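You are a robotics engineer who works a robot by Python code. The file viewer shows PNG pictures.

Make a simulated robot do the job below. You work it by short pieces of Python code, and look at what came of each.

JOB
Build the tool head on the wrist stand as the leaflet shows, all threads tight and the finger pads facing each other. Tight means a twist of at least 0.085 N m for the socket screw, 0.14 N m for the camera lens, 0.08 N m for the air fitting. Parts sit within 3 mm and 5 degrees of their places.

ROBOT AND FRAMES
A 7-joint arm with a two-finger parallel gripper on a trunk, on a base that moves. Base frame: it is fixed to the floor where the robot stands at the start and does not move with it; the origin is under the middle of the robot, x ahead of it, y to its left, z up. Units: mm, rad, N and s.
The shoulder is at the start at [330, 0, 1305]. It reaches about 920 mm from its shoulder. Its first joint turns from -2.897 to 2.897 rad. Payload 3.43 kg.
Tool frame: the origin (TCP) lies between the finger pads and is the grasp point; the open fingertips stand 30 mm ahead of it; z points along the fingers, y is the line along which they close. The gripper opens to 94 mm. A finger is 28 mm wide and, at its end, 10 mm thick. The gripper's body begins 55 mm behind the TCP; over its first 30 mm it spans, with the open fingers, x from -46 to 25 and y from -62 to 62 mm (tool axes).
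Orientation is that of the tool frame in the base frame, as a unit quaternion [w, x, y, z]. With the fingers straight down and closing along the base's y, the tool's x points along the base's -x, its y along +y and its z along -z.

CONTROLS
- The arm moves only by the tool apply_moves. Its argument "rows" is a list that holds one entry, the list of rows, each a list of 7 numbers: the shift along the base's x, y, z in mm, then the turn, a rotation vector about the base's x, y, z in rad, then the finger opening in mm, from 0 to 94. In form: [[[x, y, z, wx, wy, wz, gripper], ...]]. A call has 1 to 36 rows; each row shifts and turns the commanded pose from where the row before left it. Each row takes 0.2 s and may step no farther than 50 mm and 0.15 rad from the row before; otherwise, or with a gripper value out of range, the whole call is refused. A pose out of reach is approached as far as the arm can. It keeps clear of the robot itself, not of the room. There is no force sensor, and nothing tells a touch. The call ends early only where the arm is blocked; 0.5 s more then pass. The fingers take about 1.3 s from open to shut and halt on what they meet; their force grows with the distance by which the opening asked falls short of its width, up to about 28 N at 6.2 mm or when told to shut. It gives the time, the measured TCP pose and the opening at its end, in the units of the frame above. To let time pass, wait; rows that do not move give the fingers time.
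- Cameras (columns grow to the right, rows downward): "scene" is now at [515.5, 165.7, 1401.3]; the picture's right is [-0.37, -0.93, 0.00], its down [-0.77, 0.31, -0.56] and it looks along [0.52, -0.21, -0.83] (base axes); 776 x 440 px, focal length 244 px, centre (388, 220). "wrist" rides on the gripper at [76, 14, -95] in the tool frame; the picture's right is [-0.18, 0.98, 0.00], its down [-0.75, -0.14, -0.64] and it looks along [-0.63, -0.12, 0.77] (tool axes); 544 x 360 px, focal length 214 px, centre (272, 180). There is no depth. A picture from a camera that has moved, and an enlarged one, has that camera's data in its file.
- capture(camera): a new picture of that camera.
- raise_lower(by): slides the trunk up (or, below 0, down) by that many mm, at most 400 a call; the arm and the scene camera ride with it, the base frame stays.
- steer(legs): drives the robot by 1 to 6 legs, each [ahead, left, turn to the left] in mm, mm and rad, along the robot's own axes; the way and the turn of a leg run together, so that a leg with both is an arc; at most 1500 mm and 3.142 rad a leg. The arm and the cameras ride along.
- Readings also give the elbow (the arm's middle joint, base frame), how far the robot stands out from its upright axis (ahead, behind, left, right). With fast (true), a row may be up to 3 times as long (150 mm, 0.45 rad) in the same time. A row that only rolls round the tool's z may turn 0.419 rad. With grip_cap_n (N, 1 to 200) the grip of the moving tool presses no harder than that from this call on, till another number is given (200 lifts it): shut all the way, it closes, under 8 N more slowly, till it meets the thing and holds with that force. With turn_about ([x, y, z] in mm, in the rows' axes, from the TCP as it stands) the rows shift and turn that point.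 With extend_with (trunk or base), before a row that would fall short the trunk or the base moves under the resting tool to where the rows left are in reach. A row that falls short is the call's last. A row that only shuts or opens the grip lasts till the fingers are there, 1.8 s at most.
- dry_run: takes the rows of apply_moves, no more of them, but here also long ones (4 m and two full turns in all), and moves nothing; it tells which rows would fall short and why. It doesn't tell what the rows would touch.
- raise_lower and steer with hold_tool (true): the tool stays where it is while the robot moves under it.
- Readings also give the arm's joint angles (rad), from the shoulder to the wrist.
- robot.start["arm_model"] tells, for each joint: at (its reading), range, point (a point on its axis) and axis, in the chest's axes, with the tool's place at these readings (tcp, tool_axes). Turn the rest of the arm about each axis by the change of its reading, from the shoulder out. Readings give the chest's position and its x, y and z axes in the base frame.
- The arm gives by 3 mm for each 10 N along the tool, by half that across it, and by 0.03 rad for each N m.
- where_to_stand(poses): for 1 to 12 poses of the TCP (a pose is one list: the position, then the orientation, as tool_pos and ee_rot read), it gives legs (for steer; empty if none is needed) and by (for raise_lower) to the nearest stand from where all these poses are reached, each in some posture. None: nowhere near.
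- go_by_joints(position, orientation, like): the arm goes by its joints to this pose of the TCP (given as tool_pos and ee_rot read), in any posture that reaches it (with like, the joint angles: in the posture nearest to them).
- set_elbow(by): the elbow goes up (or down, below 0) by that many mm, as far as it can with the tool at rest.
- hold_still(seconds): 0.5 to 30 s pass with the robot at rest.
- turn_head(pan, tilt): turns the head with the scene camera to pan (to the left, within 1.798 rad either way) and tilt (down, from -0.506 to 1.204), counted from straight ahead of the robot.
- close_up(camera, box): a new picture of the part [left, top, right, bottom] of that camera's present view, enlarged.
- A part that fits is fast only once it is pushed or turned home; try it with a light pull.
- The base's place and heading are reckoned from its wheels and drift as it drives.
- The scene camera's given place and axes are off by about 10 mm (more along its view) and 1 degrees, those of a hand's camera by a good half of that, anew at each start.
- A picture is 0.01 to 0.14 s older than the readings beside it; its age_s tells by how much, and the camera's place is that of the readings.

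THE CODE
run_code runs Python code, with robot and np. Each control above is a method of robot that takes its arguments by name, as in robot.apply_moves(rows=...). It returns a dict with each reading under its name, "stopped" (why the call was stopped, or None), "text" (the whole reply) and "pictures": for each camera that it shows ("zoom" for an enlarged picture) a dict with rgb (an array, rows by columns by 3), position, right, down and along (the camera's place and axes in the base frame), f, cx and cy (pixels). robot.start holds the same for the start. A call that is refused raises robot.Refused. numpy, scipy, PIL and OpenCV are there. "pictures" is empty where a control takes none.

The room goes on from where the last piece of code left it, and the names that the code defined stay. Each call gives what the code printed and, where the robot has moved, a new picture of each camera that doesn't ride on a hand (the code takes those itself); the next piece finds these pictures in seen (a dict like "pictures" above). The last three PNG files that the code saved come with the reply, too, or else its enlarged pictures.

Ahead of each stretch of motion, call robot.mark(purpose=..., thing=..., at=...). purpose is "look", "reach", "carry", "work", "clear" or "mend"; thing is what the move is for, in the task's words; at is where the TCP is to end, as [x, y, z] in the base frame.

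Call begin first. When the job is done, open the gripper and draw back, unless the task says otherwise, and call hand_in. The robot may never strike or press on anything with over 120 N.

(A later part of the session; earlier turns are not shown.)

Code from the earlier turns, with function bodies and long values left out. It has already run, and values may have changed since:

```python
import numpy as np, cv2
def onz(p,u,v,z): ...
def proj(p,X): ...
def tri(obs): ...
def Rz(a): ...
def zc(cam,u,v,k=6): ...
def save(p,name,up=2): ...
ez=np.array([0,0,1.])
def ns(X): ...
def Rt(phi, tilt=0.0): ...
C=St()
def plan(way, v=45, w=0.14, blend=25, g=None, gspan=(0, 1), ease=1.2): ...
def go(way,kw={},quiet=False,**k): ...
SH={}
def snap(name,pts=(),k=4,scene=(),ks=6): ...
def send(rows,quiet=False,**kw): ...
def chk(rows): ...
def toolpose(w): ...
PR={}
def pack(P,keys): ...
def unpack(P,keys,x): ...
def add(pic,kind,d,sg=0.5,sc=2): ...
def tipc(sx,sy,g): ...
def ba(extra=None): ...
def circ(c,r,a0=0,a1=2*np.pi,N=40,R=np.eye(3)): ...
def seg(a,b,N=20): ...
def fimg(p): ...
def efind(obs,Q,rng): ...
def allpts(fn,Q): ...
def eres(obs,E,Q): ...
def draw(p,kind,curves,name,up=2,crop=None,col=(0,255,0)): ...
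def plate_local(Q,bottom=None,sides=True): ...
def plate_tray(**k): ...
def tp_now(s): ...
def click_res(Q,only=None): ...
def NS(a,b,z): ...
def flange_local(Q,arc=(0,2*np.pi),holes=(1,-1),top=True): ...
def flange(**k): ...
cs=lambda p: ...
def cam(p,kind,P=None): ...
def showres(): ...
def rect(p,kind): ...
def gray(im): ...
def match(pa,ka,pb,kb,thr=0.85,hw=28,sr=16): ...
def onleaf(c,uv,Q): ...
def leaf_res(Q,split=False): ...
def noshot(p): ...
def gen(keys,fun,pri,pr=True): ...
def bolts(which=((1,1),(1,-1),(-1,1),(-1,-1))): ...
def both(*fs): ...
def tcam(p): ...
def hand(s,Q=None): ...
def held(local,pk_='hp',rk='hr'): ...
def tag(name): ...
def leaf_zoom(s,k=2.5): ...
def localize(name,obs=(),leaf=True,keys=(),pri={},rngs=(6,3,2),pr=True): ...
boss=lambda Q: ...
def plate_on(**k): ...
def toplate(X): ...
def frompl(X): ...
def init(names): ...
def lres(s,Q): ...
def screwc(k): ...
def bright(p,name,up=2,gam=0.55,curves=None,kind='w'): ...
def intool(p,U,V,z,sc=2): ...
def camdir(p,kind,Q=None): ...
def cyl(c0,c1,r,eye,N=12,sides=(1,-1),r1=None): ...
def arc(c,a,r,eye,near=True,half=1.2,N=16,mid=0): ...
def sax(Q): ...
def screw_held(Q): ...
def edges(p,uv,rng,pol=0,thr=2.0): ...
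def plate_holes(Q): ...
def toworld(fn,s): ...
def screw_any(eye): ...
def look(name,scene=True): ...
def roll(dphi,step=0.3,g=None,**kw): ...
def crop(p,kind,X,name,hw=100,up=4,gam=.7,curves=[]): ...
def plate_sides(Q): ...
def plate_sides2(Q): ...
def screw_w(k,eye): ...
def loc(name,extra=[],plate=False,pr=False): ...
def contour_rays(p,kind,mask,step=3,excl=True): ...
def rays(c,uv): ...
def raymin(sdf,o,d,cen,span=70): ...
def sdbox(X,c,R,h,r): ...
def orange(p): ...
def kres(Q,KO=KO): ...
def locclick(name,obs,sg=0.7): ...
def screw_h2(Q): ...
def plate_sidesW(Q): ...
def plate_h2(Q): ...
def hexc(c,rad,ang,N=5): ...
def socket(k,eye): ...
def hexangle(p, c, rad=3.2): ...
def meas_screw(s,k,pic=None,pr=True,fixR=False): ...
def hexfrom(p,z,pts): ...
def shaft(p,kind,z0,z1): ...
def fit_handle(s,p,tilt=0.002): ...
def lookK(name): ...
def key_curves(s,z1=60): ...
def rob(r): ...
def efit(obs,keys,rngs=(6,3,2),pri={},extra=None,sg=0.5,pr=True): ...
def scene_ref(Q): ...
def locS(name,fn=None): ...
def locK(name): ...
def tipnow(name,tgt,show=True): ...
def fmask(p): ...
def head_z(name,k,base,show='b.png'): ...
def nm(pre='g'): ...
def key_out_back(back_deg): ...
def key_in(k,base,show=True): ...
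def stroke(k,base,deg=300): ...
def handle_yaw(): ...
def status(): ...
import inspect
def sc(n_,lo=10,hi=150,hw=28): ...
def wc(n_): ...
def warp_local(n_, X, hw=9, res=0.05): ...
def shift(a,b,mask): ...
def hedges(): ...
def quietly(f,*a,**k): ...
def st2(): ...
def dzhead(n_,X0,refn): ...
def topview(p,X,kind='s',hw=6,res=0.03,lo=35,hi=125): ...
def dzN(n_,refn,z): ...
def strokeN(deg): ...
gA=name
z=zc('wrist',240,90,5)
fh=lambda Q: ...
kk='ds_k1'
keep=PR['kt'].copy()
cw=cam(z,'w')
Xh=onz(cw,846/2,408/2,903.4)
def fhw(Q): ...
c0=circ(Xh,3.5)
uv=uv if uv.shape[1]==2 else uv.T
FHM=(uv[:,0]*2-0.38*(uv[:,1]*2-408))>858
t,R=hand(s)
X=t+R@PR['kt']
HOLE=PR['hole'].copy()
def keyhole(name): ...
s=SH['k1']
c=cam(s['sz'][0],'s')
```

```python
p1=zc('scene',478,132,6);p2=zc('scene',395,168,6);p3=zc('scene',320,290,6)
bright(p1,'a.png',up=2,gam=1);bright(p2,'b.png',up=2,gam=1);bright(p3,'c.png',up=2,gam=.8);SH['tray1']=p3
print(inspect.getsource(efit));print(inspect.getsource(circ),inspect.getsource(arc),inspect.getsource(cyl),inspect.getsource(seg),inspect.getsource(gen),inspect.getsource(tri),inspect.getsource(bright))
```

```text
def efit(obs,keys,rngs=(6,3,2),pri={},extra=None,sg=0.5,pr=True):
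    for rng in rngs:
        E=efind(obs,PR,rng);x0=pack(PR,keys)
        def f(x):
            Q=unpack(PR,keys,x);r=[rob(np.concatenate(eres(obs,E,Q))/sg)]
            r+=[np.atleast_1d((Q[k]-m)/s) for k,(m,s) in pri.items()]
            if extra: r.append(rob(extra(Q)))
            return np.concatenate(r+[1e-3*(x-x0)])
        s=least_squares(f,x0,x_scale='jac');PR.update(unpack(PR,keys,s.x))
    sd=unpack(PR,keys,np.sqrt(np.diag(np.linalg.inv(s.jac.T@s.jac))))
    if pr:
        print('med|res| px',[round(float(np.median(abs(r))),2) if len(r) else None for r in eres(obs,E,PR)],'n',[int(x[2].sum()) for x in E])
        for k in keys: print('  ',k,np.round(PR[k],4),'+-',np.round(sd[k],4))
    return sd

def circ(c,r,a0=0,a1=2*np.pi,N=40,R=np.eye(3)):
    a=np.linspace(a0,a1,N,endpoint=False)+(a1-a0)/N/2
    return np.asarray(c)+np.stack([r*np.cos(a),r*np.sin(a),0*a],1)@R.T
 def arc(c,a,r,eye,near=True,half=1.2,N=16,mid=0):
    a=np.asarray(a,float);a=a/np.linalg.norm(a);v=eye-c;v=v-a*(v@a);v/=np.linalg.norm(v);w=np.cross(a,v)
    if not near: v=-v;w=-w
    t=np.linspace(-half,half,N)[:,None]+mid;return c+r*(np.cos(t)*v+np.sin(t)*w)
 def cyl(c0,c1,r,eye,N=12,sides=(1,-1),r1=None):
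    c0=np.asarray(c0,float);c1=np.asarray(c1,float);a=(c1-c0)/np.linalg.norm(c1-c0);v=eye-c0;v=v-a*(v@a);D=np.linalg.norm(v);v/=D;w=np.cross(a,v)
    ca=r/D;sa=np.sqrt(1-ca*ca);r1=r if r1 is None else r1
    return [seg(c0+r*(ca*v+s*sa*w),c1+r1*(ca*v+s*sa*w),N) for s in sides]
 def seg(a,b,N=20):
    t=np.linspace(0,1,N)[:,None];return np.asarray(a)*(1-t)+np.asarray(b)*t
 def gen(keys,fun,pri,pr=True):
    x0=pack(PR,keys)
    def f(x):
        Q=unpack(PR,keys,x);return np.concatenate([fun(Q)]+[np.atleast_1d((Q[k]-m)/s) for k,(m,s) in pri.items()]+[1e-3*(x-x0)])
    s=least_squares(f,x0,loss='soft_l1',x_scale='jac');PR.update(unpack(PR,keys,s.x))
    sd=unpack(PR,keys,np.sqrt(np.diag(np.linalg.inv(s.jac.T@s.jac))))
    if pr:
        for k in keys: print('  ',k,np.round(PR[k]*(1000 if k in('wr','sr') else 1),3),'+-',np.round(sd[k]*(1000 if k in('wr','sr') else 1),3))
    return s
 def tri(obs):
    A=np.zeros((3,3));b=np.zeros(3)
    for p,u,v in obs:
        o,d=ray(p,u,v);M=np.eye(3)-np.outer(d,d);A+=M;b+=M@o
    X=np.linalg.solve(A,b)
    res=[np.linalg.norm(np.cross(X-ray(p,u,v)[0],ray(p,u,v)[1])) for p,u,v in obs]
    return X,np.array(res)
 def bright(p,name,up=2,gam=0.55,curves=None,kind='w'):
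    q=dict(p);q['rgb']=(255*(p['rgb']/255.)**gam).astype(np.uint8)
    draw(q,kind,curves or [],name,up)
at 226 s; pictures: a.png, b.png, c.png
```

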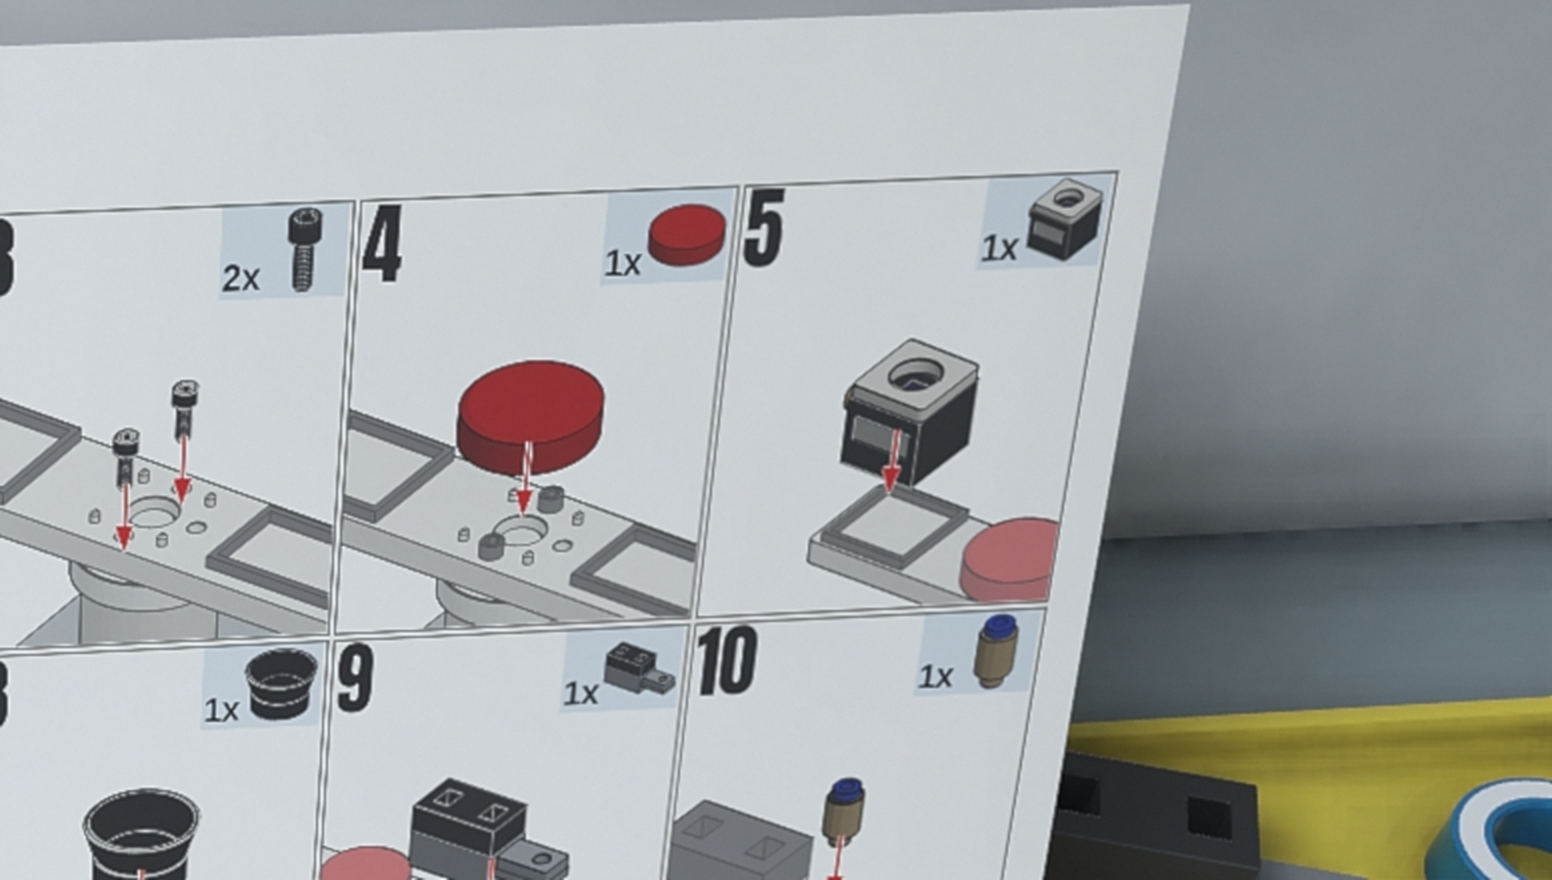

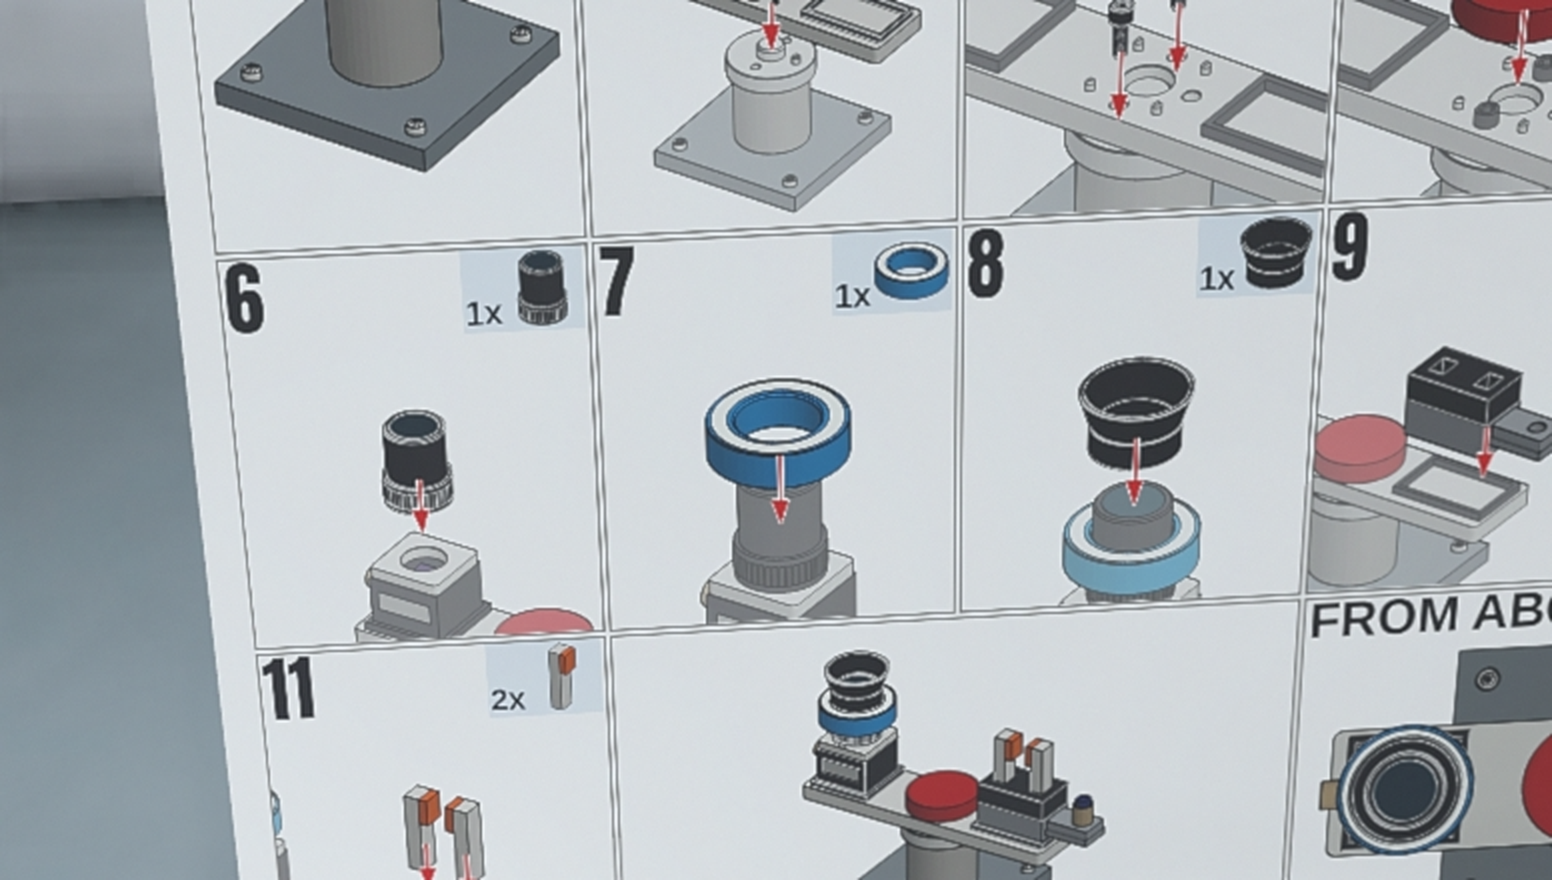

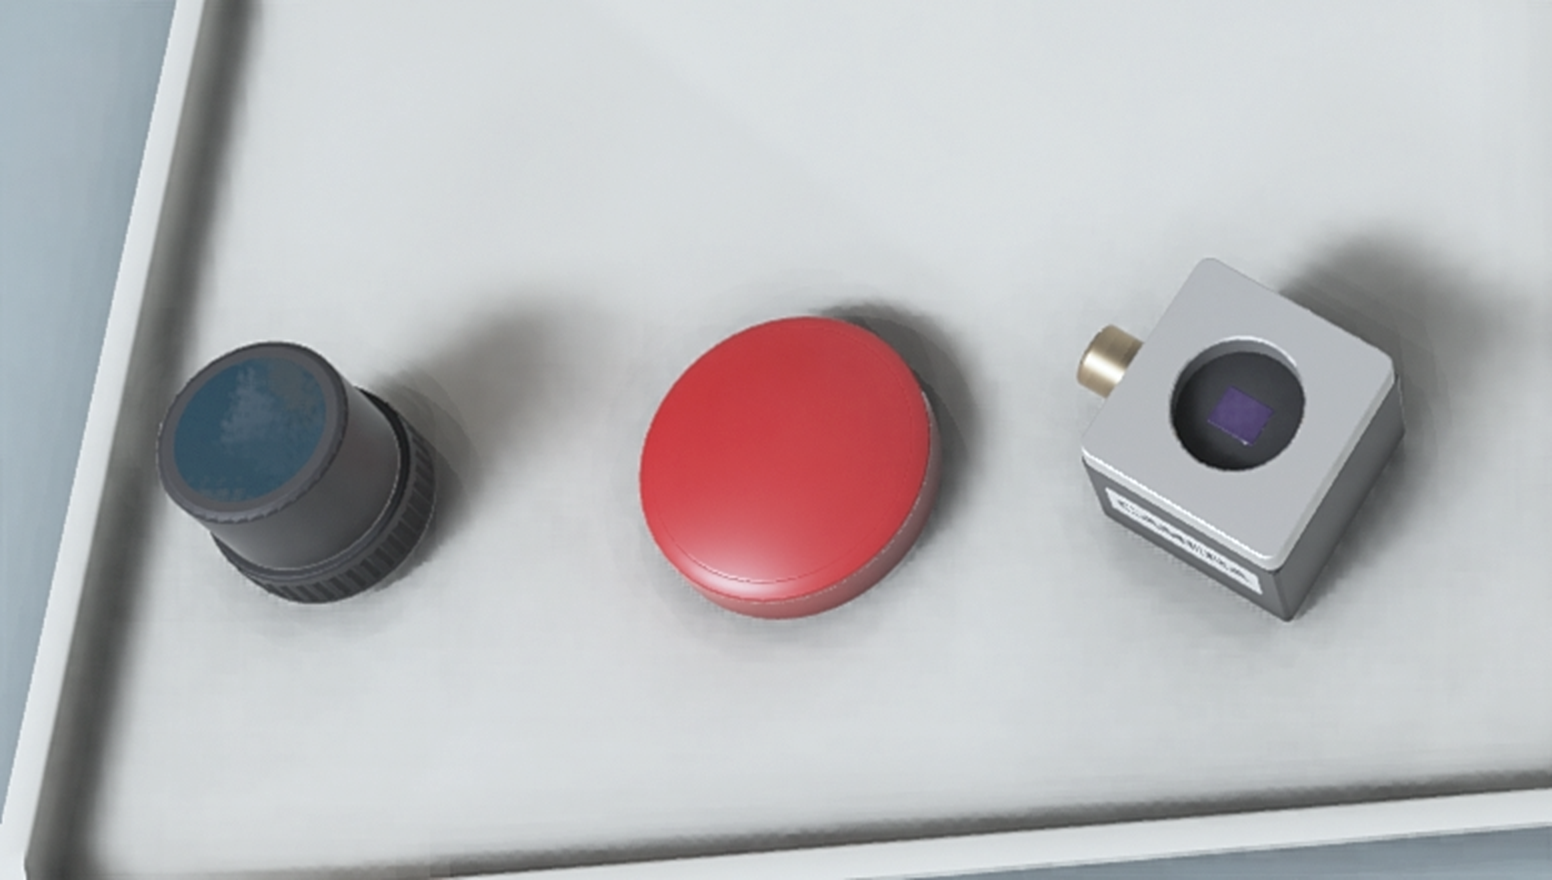

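```python
p=SH['tray1'];c=cam(p,'s');eye=c['position']
PR['cap']=onz(c,786/2,456/2,876.);PR['capR']=28.;PR['capH']=14.5
def capc(eye,top=True):
    def f(Q):
        T=Q['cap'];B=T-Q['capH']*ez
        return [arc(T-0.6*ez,-ez,Q['capR']-.2,eye,False,1.45,30),arc(B+.2*ez,-ez,Q['capR'],eye,True,1.4,30)]
    return f
efit([(p,'s',capc(eye))],['cap','capR','capH'],extra=lambda Q:np.array([(Q['cap'][2]-Q['capH']-861.5)/.05]),rngs=(8,4,2))
print(ns(PR['cap']));bright(p,'a.png',curves=capc(eye)(PR),kind='s',gam=.8)
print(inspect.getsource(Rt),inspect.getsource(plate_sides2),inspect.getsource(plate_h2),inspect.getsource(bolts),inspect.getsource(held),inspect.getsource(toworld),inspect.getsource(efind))
print([k for k in SH if not k.startswith('g')])
```

```text
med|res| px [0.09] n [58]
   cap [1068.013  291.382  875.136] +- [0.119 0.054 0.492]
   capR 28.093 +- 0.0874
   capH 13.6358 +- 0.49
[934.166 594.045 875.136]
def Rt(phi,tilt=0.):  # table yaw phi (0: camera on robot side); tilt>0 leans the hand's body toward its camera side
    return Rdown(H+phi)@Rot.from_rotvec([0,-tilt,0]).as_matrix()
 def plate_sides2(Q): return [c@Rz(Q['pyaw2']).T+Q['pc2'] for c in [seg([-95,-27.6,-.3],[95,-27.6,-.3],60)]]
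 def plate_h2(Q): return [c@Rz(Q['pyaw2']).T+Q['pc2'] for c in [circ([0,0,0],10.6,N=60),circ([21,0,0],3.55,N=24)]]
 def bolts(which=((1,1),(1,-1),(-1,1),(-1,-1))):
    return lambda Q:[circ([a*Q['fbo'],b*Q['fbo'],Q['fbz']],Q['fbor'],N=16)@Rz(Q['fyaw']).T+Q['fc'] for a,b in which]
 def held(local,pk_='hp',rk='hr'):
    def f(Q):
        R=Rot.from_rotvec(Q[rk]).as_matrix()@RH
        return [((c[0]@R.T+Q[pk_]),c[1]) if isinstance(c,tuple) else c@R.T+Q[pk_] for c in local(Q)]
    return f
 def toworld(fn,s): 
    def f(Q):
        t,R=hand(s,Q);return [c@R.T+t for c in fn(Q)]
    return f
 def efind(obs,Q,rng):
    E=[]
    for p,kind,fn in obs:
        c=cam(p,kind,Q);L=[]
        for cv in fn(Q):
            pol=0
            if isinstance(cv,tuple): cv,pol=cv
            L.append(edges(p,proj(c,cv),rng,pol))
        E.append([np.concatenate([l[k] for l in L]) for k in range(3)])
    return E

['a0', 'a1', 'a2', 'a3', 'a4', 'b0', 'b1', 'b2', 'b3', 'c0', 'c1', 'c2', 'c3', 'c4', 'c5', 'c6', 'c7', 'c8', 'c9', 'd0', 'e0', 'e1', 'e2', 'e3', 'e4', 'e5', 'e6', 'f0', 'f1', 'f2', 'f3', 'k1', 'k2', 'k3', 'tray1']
at 226 s; pictures: a.png
```

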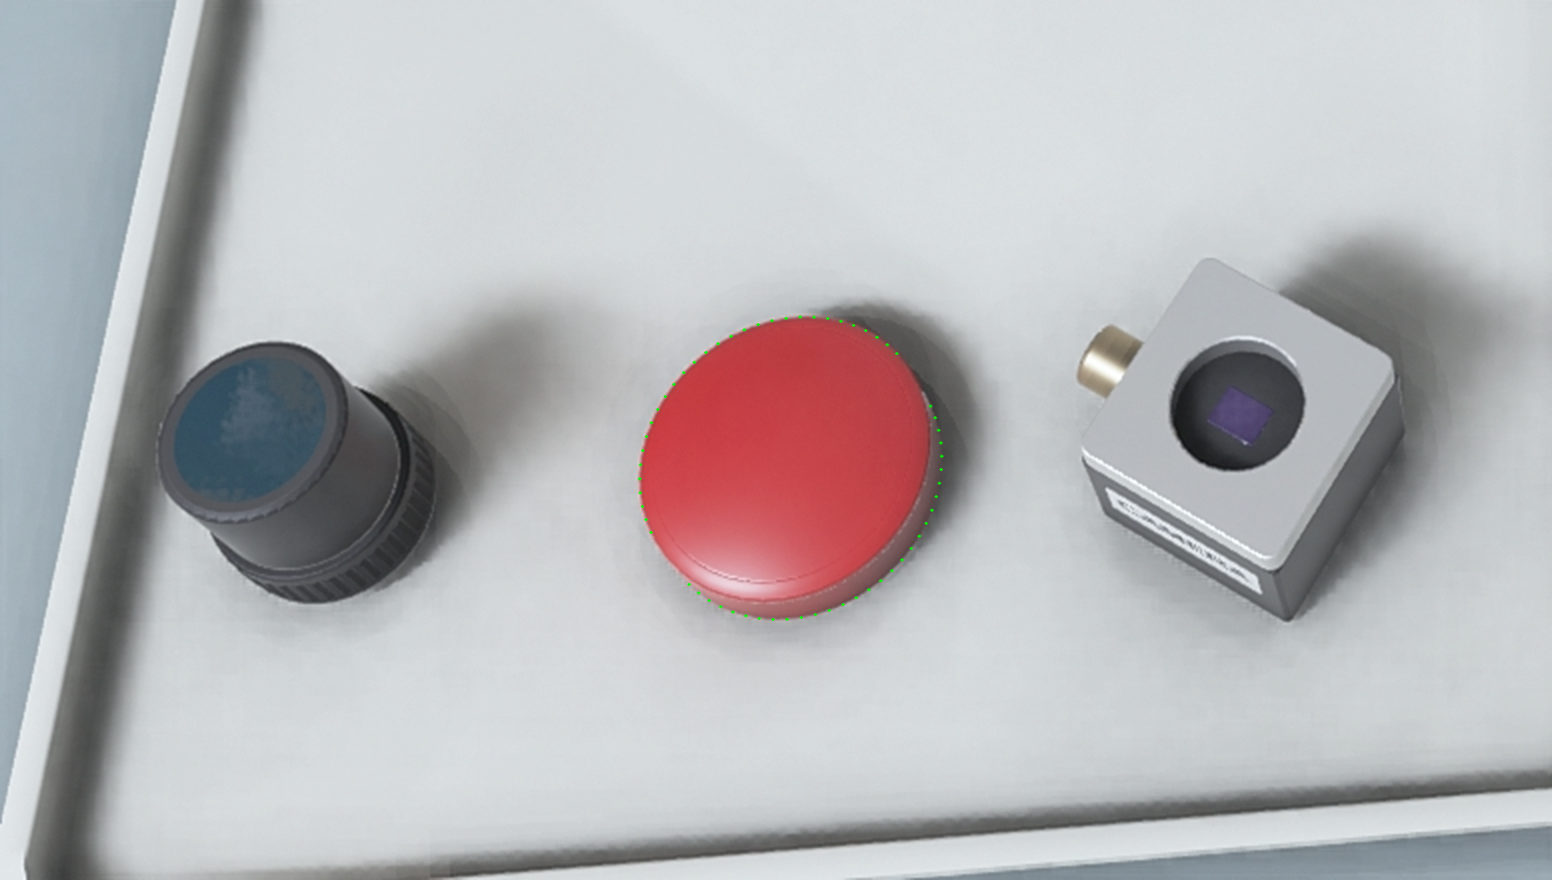

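```python
go([(np.r_[C.p[:2]+[0.5,0.3],997.4],C.R)],v=12)
robot.mark(purpose='clear',thing='hex key in its holder',at=list(C.p+[0,0,35]))
send([[0,0,0,0,0,0,34]],quiet=True);print(C.r['opening'])
CAP=PR['cap'].copy()
way=[(C.p+[0,0,36],C.R),(NS(1080,40,1045),Rt(0.2)),(NS(985,260,1025),Rt(0.8)),(NS(940,520,990),Rt(1.45)),(np.r_[CAP[:2],945],Rt(np.pi/2))]
rows=plan(way,v=48,w=0.14,blend=28,g=74,gspan=(0.15,0.6));print(len(rows),chk(rows));print(np.round(np.cumsum(np.array(rows)[:,:3],0)[:5],1))
```

```text
t=227.3 cmd [1098.899 -377.313  997.4  ] meas-cmd [-0.499  0.813  0.   ] rot(mrad) [ 3.661 -2.572  6.513] open 16.9 q [ 1.34   1.379 -1.705  1.395  1.405 -1.403  0.372] elb [770.5, -303.1, 1259.2] trunk 77.0 
34.0
17 every row is in reach
[[ -0.4   0.7  18.8]
 [-15.1  26.2  39.1]
 [-38.2  66.5  44. ]
 [-56.1 108.6  46.3]
 [-61.7 154.8  42.7]]
at 228 s; pictures: scene
```

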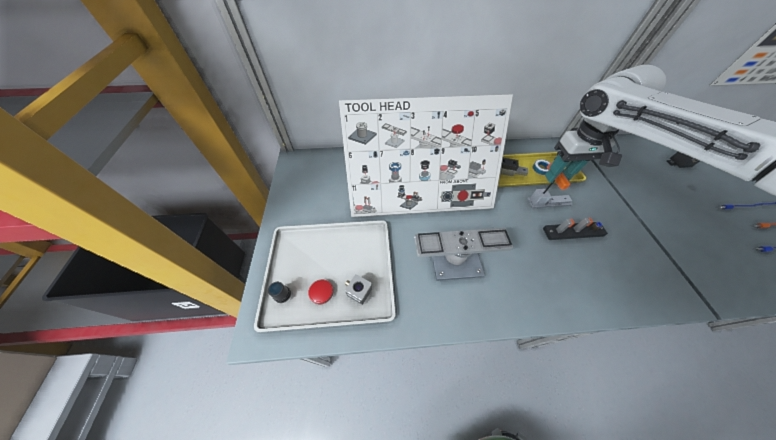

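```python
robot.mark(purpose='reach',thing='red cap',at=[CAP[0],CAP[1],894])
way=[(C.p+[0,0,50],C.R),(NS(1080,40,1055),Rt(0.2)),(NS(985,260,1025),Rt(0.8)),(NS(940,520,990),Rt(1.45)),(np.r_[CAP[:2],940],Rt(np.pi/2))]
rows=plan(way,v=48,w=0.14,blend=24,g=74,gspan=(0.15,0.6));print(np.round(np.cumsum(np.array(rows)[:,:3],0)[:3],1));send(rows)
s=snap('m1',pts=[CAP],k=2.5);CAMH=np.array([1034.4,206.5,902.4]);s['cam']=zc('wrist',*proj(cam(s['w'],'w'),CAMH-10*ez),2.2);tag('m1');t,R=localize('m1')
save(s['w'],'b.png');bright(s['z'][0],'a.png',curves=capc(cam(s['w'],'w')['position'])(PR),gam=.8);bright(s['cam'],'c.png',gam=.8)
```

```text
[[ -0.    0.   18.8]
 [ -7.2  12.6  50.3]
 [-29.3  51.   54. ]]
t=232.5 cmd [1068.013  291.382  940.   ] meas-cmd [ 0.487  0.518 -2.2  ] rot(mrad) [ 5.169 -3.641  3.47 ] open 74.0 q [ 0.337  1.236 -1.829  1.899  1.166 -1.443  0.356] elb [991.2, -42.0, 1197.5] trunk 85.0 
leaf pts 0 d [0. 0. 0. 0. 0. 0.] hand [1067.828  292.216  937.453] hand-cmd [-0.185  0.833 -2.547] rot [ 4.118 -3.275  3.921]
at 232 s; pictures: scene, b.png, a.png, c.png
```

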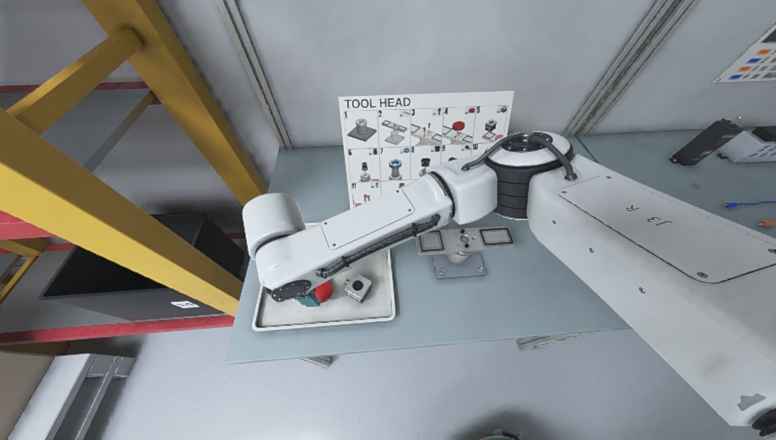

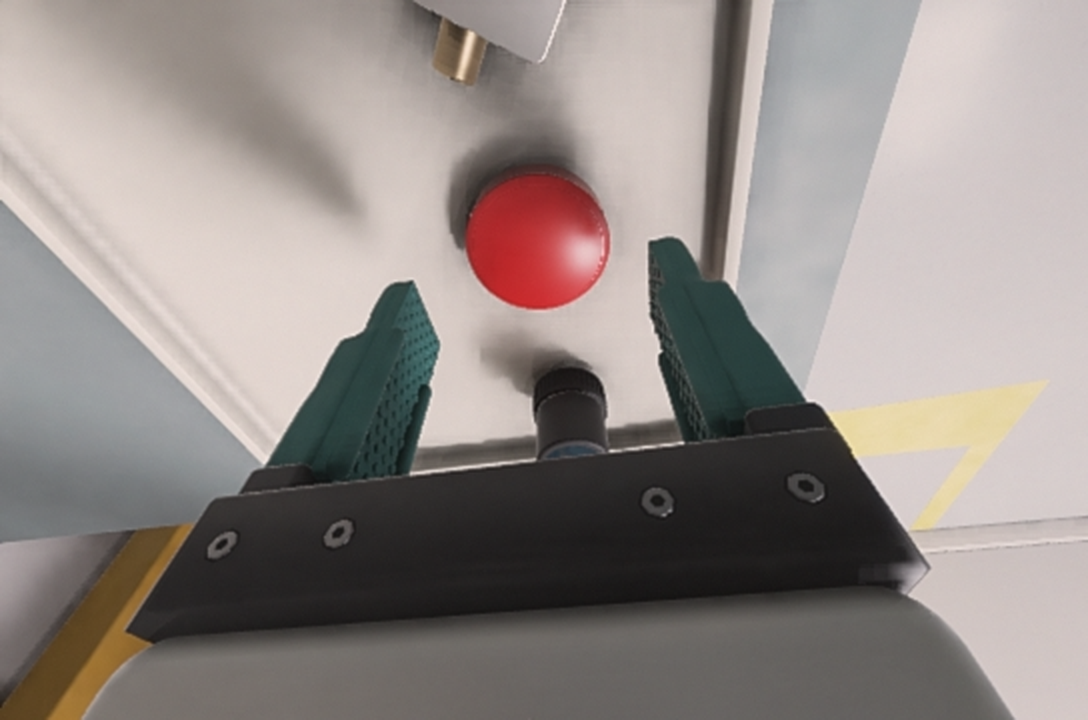

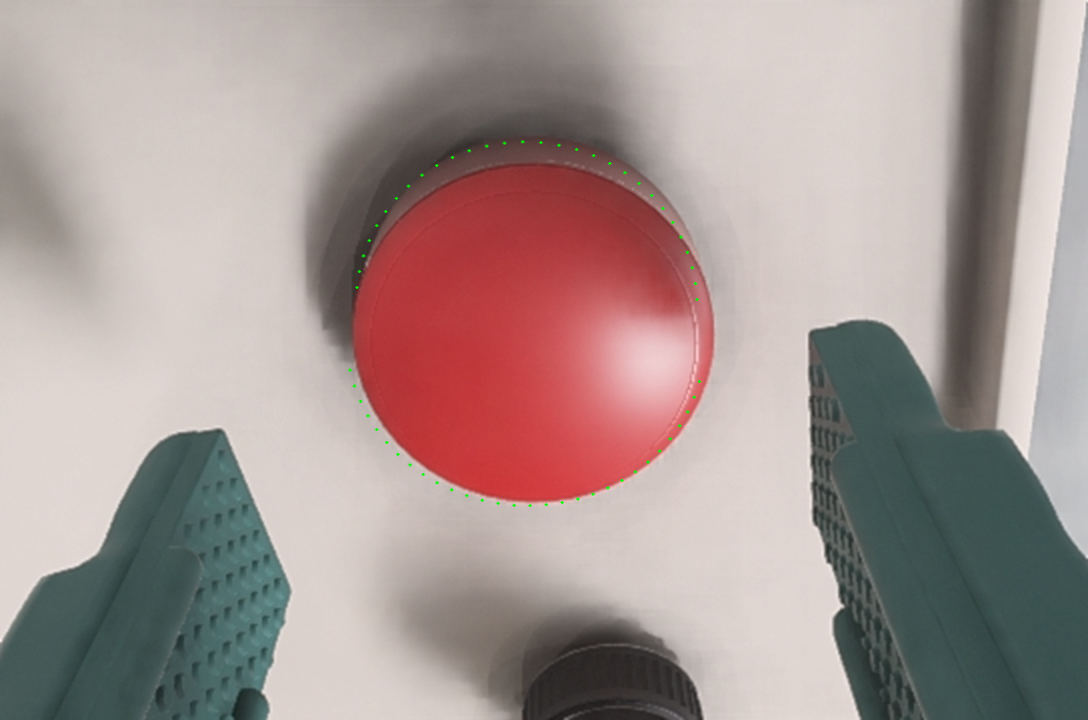

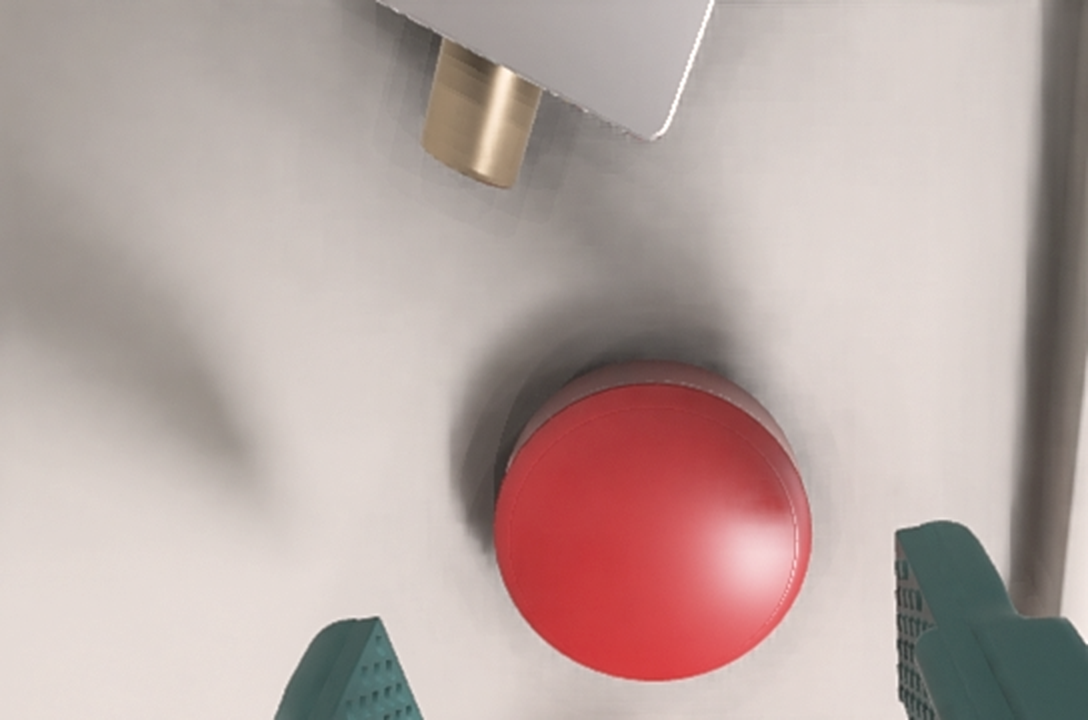

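```python
s=SH['m1'];eyew=cam(s['w'],'w')['position'];PR['capR']=28.0;PR['capH']=14.
efit([(s['z'][0],'w',capc(eyew))],['cap','capH'],rngs=(8,4,2));t,R=hand(s);d=PR['cap']-t;print('cap-hand',d,'bottom z',PR['cap'][2]-PR['capH'])
tg=np.r_[C.p[:2]+d[:2],C.p[2]+(861.5+2.5+30-t[2])];print(tg)
go([(tg,C.R)],v=22,g=66);send([[0,0,0,0,0,0,0]])
s=snap('m2',pts=[(268,140)],k=2.2);bright(s['z'][0],'a.png',gam=.8)
```

```text
med|res| px [0.14] n [22]
   cap [1066.642  291.622  883.547] +- [0.192 0.367 0.515]
   capH 23.8021 +- 1.4564
cap-hand [ -1.186  -0.594 -53.906] bottom z 859.7451806526178
[1066.827  290.788  896.547]
t=233.7 cmd [1066.827  290.788  896.547] meas-cmd [-0.827 -1.088 -1.847] rot(mrad) [ 3.986 -2.034  4.661] open 65.9 q [ 0.335  1.187 -1.873  1.848  1.112 -1.405  0.337] elb [978.0, -34.7, 1166.9] trunk 94.0 
t=235.0 cmd [1066.827  290.788  896.547] meas-cmd [-0.327 -1.188 -1.647] rot(mrad) [1.61  1.187 6.267] open 54.9 q [ 0.335  1.185 -1.873  1.847  1.114 -1.405  0.333] elb [978.0, -34.7, 1166.9] trunk 94.0
at 235 s; pictures: scene, a.png
```

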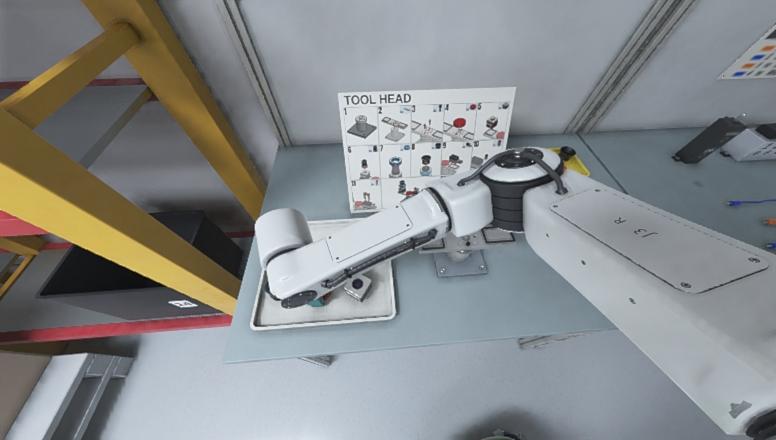

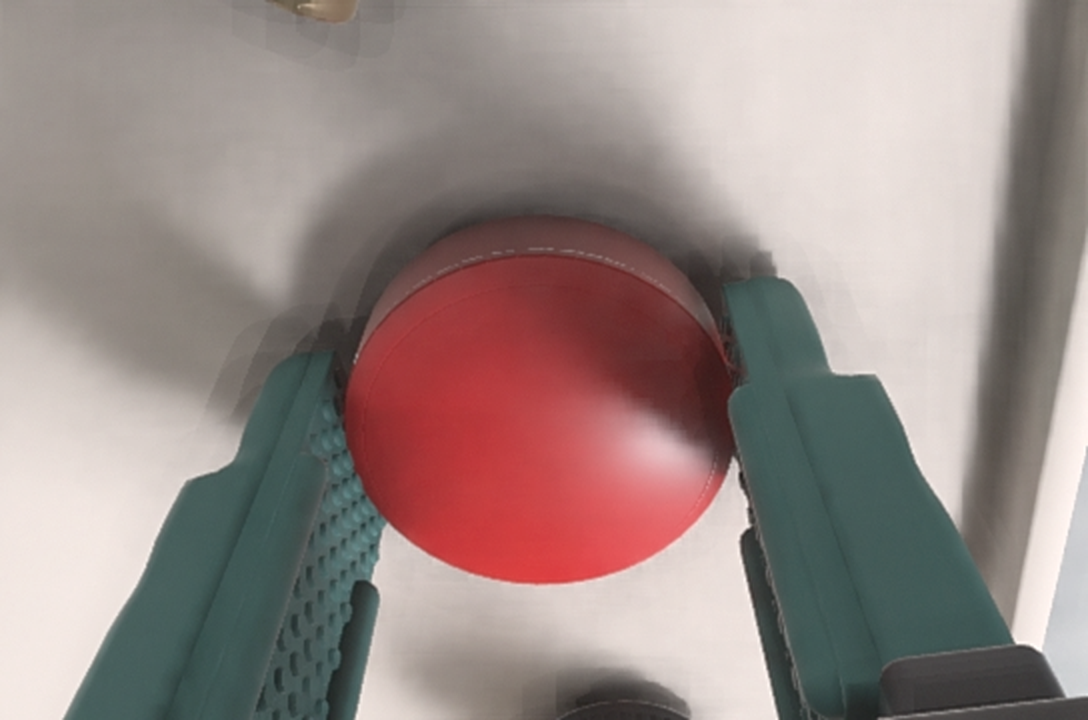

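```python
MASK_ORANGE=False
PC=np.r_[PR['pc2'][:2],944.7];print(PR['pc2'])
robot.mark(purpose='carry',thing='red cap onto the plate',at=[PC[0],PC[1],978])
way=[(C.p+[0,0,55],C.R),(NS(965,450,1008),C.R),(np.r_[PC[:2]+NS(0,25,0)[:2],1004],C.R),(np.r_[PC[:2],992],C.R)]
rows=plan(way,v=45,blend=22);print(chk(rows));send(rows)
s=snap('m3',pts=[(268,140)],k=2.2,scene=[PC+[0,0,15]]);s['bolt']=zc('wrist',272,62,1.5);tag('m3')
bright(s['z'][0],'a.png',gam=.8,curves=plate_h2(PR)+bolts()(PR));bright(s['sz'][0],'b.png',gam=.8,kind='s');save(s['w'],'c.png')
```

```text
[1033.327  -52.615  944.741]
every row is in reach
t=237.6 cmd [1033.327  -52.615  992.   ] meas-cmd [-0.227 -0.185 -1.9  ] rot(mrad) [4.405 0.764 3.47 ] open 54.9 q [ 1.26   1.429 -1.878  2.309  1.26  -1.442 -0.187] elb [792.8, -296.3, 1249.1] trunk 103.0
at 238 s; pictures: scene, a.png, b.png, c.png
```

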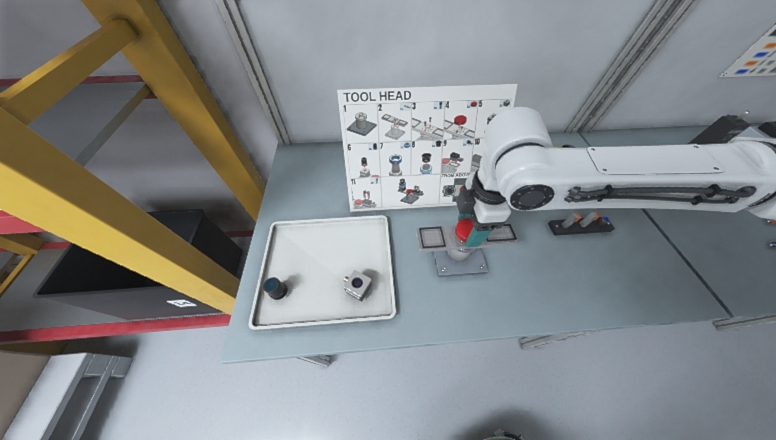

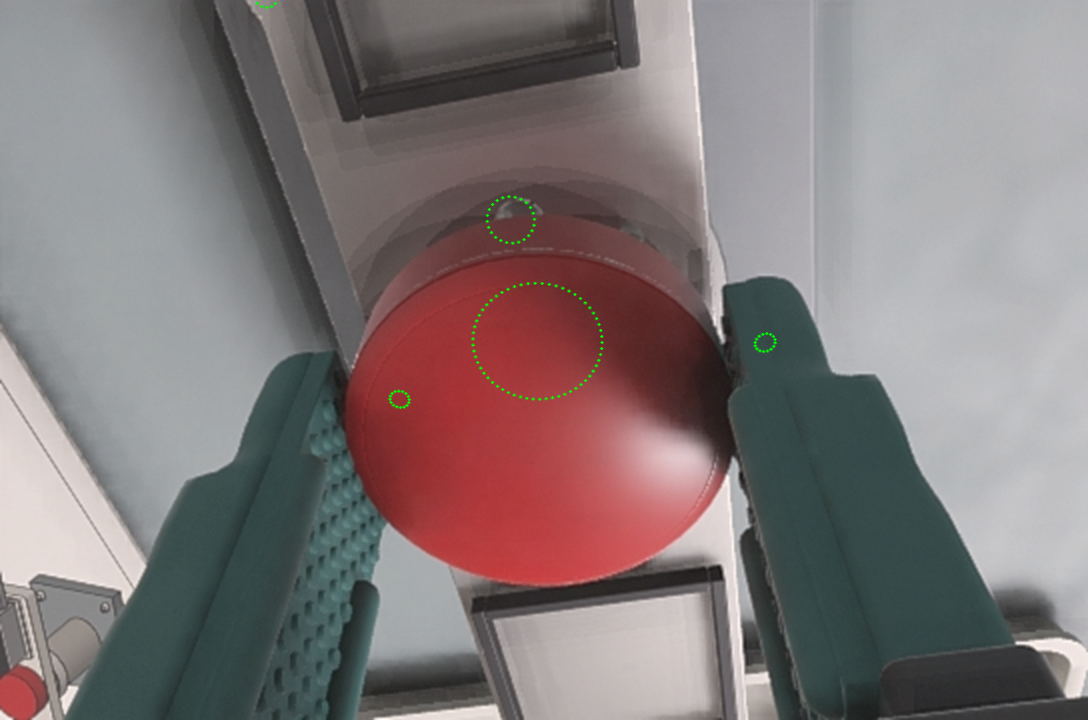

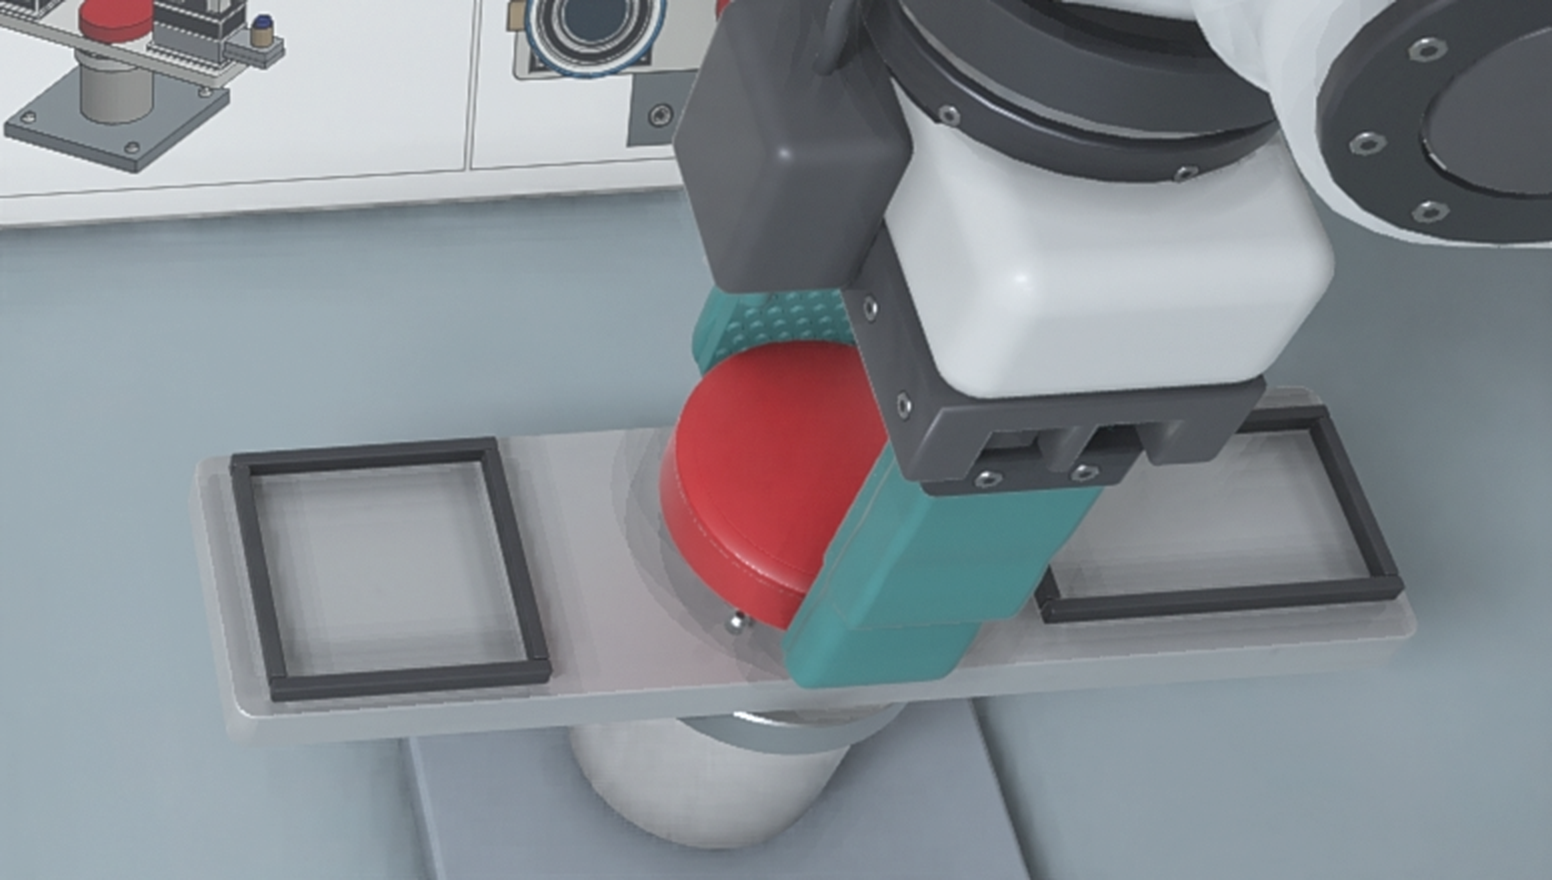

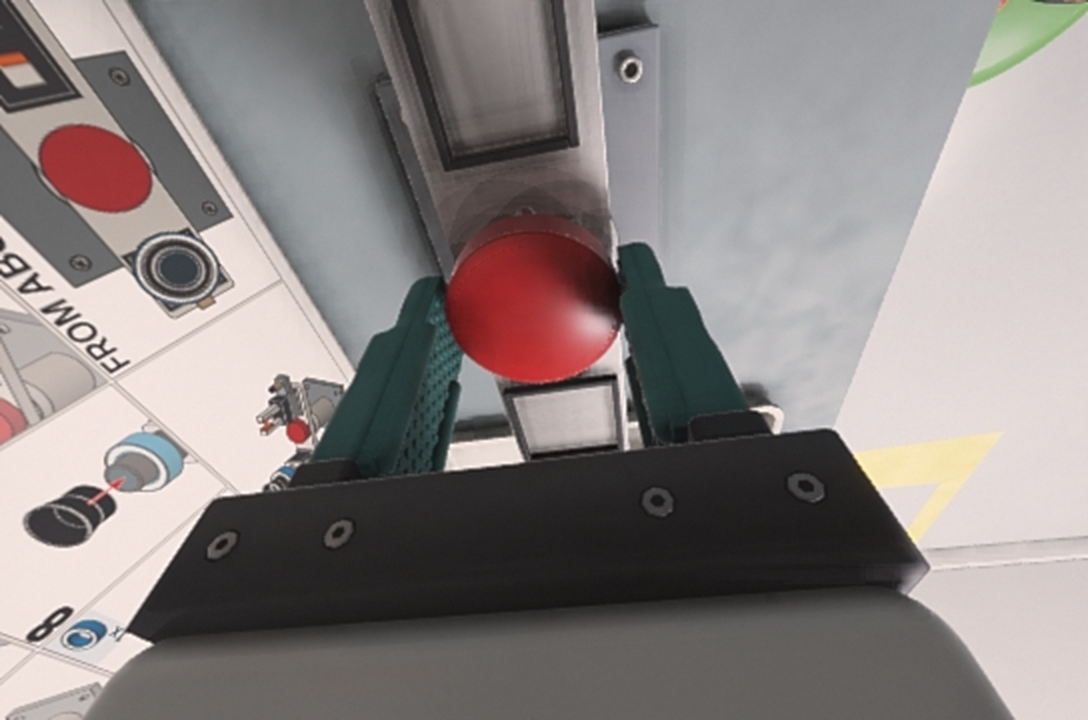

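```python
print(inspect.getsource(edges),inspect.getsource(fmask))
PR['F1']=np.array([-103.,-52.5,-24.5,24.5]);PR['F2']=np.array([40.,108.,-19.5,19.5]);PR['Fw']=3.;PR['Fh']=4.
def bar(a,b,wv,hh,eye,N=12,trim=4):
    # a,b: ends of the outer bottom edge; wv: inward width vector
    d=(b-a)/np.linalg.norm(b-a);a=a+trim*d;b=b-trim*d;off=[0*wv,wv,wv+hh*ez,hh*ez];m=(a+b)/2
    v=m+wv/2+hh/2*ez-eye;v-=d*(v@d);v/=np.linalg.norm(v);w=np.cross(d,v)
    ang=[((m+o-eye)@w)/((m+o-eye)@v) for o in off];return [seg(a+off[i],b+off[i],N) for i in (int(np.argmin(ang)),int(np.argmax(ang)))]
def frames(eye,which=('F1','F2'),walls=None,N=12):
    def f(Q):
        Rp=Rz(Q['pyaw2']);e=(eye-Q['pc2'])@Rp;L=[]
        for k in which:
            x0,x1,y0,y1=Q[k];w=Q['Fw']
            W=[((x0,y0),(x0,y1),(w,0)),((x1,y0),(x1,y1),(-w,0)),((x0,y0),(x1,y0),(0,w)),((x0,y1),(x1,y1),(0,-w))]
            for i,(a,b,wv) in enumerate(W):
                if walls is None or (k,i) in walls: L+=bar(np.r_[a,0.],np.r_[b,0.],np.r_[wv,0.],Q['Fh'],e,N,trim=5)
        return [c@Rp.T+Q['pc2'] for c in L]
    return f
obs=[]
for n_ in ('g11','g12','g14','g19','g22','g38','g39','g43','g44','g46','g57','g60','g61'):
    s=SH[n_];obs.append((s['bolt'],'w',frames(cam(s['w'],'w')['position'])))
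MASK_ORANGE=True
efit(obs,['F1','F2','Fw','Fh'],rngs=(5,3,2),sg=1)
MASK_ORANGE=False
bright(obs[-1][0],'a.png',curves=obs[-1][2](PR),gam=.8);bright(obs[3][0],'b.png',curves=obs[3][2](PR),gam=.8)
```

```text
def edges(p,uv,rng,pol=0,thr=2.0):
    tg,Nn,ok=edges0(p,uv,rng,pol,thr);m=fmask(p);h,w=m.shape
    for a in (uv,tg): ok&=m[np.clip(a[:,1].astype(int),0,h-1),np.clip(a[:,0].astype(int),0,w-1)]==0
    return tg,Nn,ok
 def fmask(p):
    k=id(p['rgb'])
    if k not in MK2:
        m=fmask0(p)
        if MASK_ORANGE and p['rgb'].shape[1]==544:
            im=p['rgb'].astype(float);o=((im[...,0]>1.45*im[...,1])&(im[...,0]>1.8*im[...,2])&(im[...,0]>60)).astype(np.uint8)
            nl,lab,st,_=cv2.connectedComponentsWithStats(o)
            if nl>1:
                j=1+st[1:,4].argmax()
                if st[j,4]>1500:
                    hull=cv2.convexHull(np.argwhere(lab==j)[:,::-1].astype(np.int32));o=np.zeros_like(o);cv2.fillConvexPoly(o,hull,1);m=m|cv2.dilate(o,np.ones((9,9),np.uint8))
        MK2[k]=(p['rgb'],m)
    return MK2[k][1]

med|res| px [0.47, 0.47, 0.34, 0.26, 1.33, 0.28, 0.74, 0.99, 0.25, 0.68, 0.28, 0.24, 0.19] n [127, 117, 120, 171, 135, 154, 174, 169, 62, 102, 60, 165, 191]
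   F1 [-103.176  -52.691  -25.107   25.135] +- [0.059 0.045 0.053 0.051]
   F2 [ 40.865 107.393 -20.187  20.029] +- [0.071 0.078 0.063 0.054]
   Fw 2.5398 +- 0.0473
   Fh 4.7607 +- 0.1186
at 238 s; pictures: a.png, b.png
```

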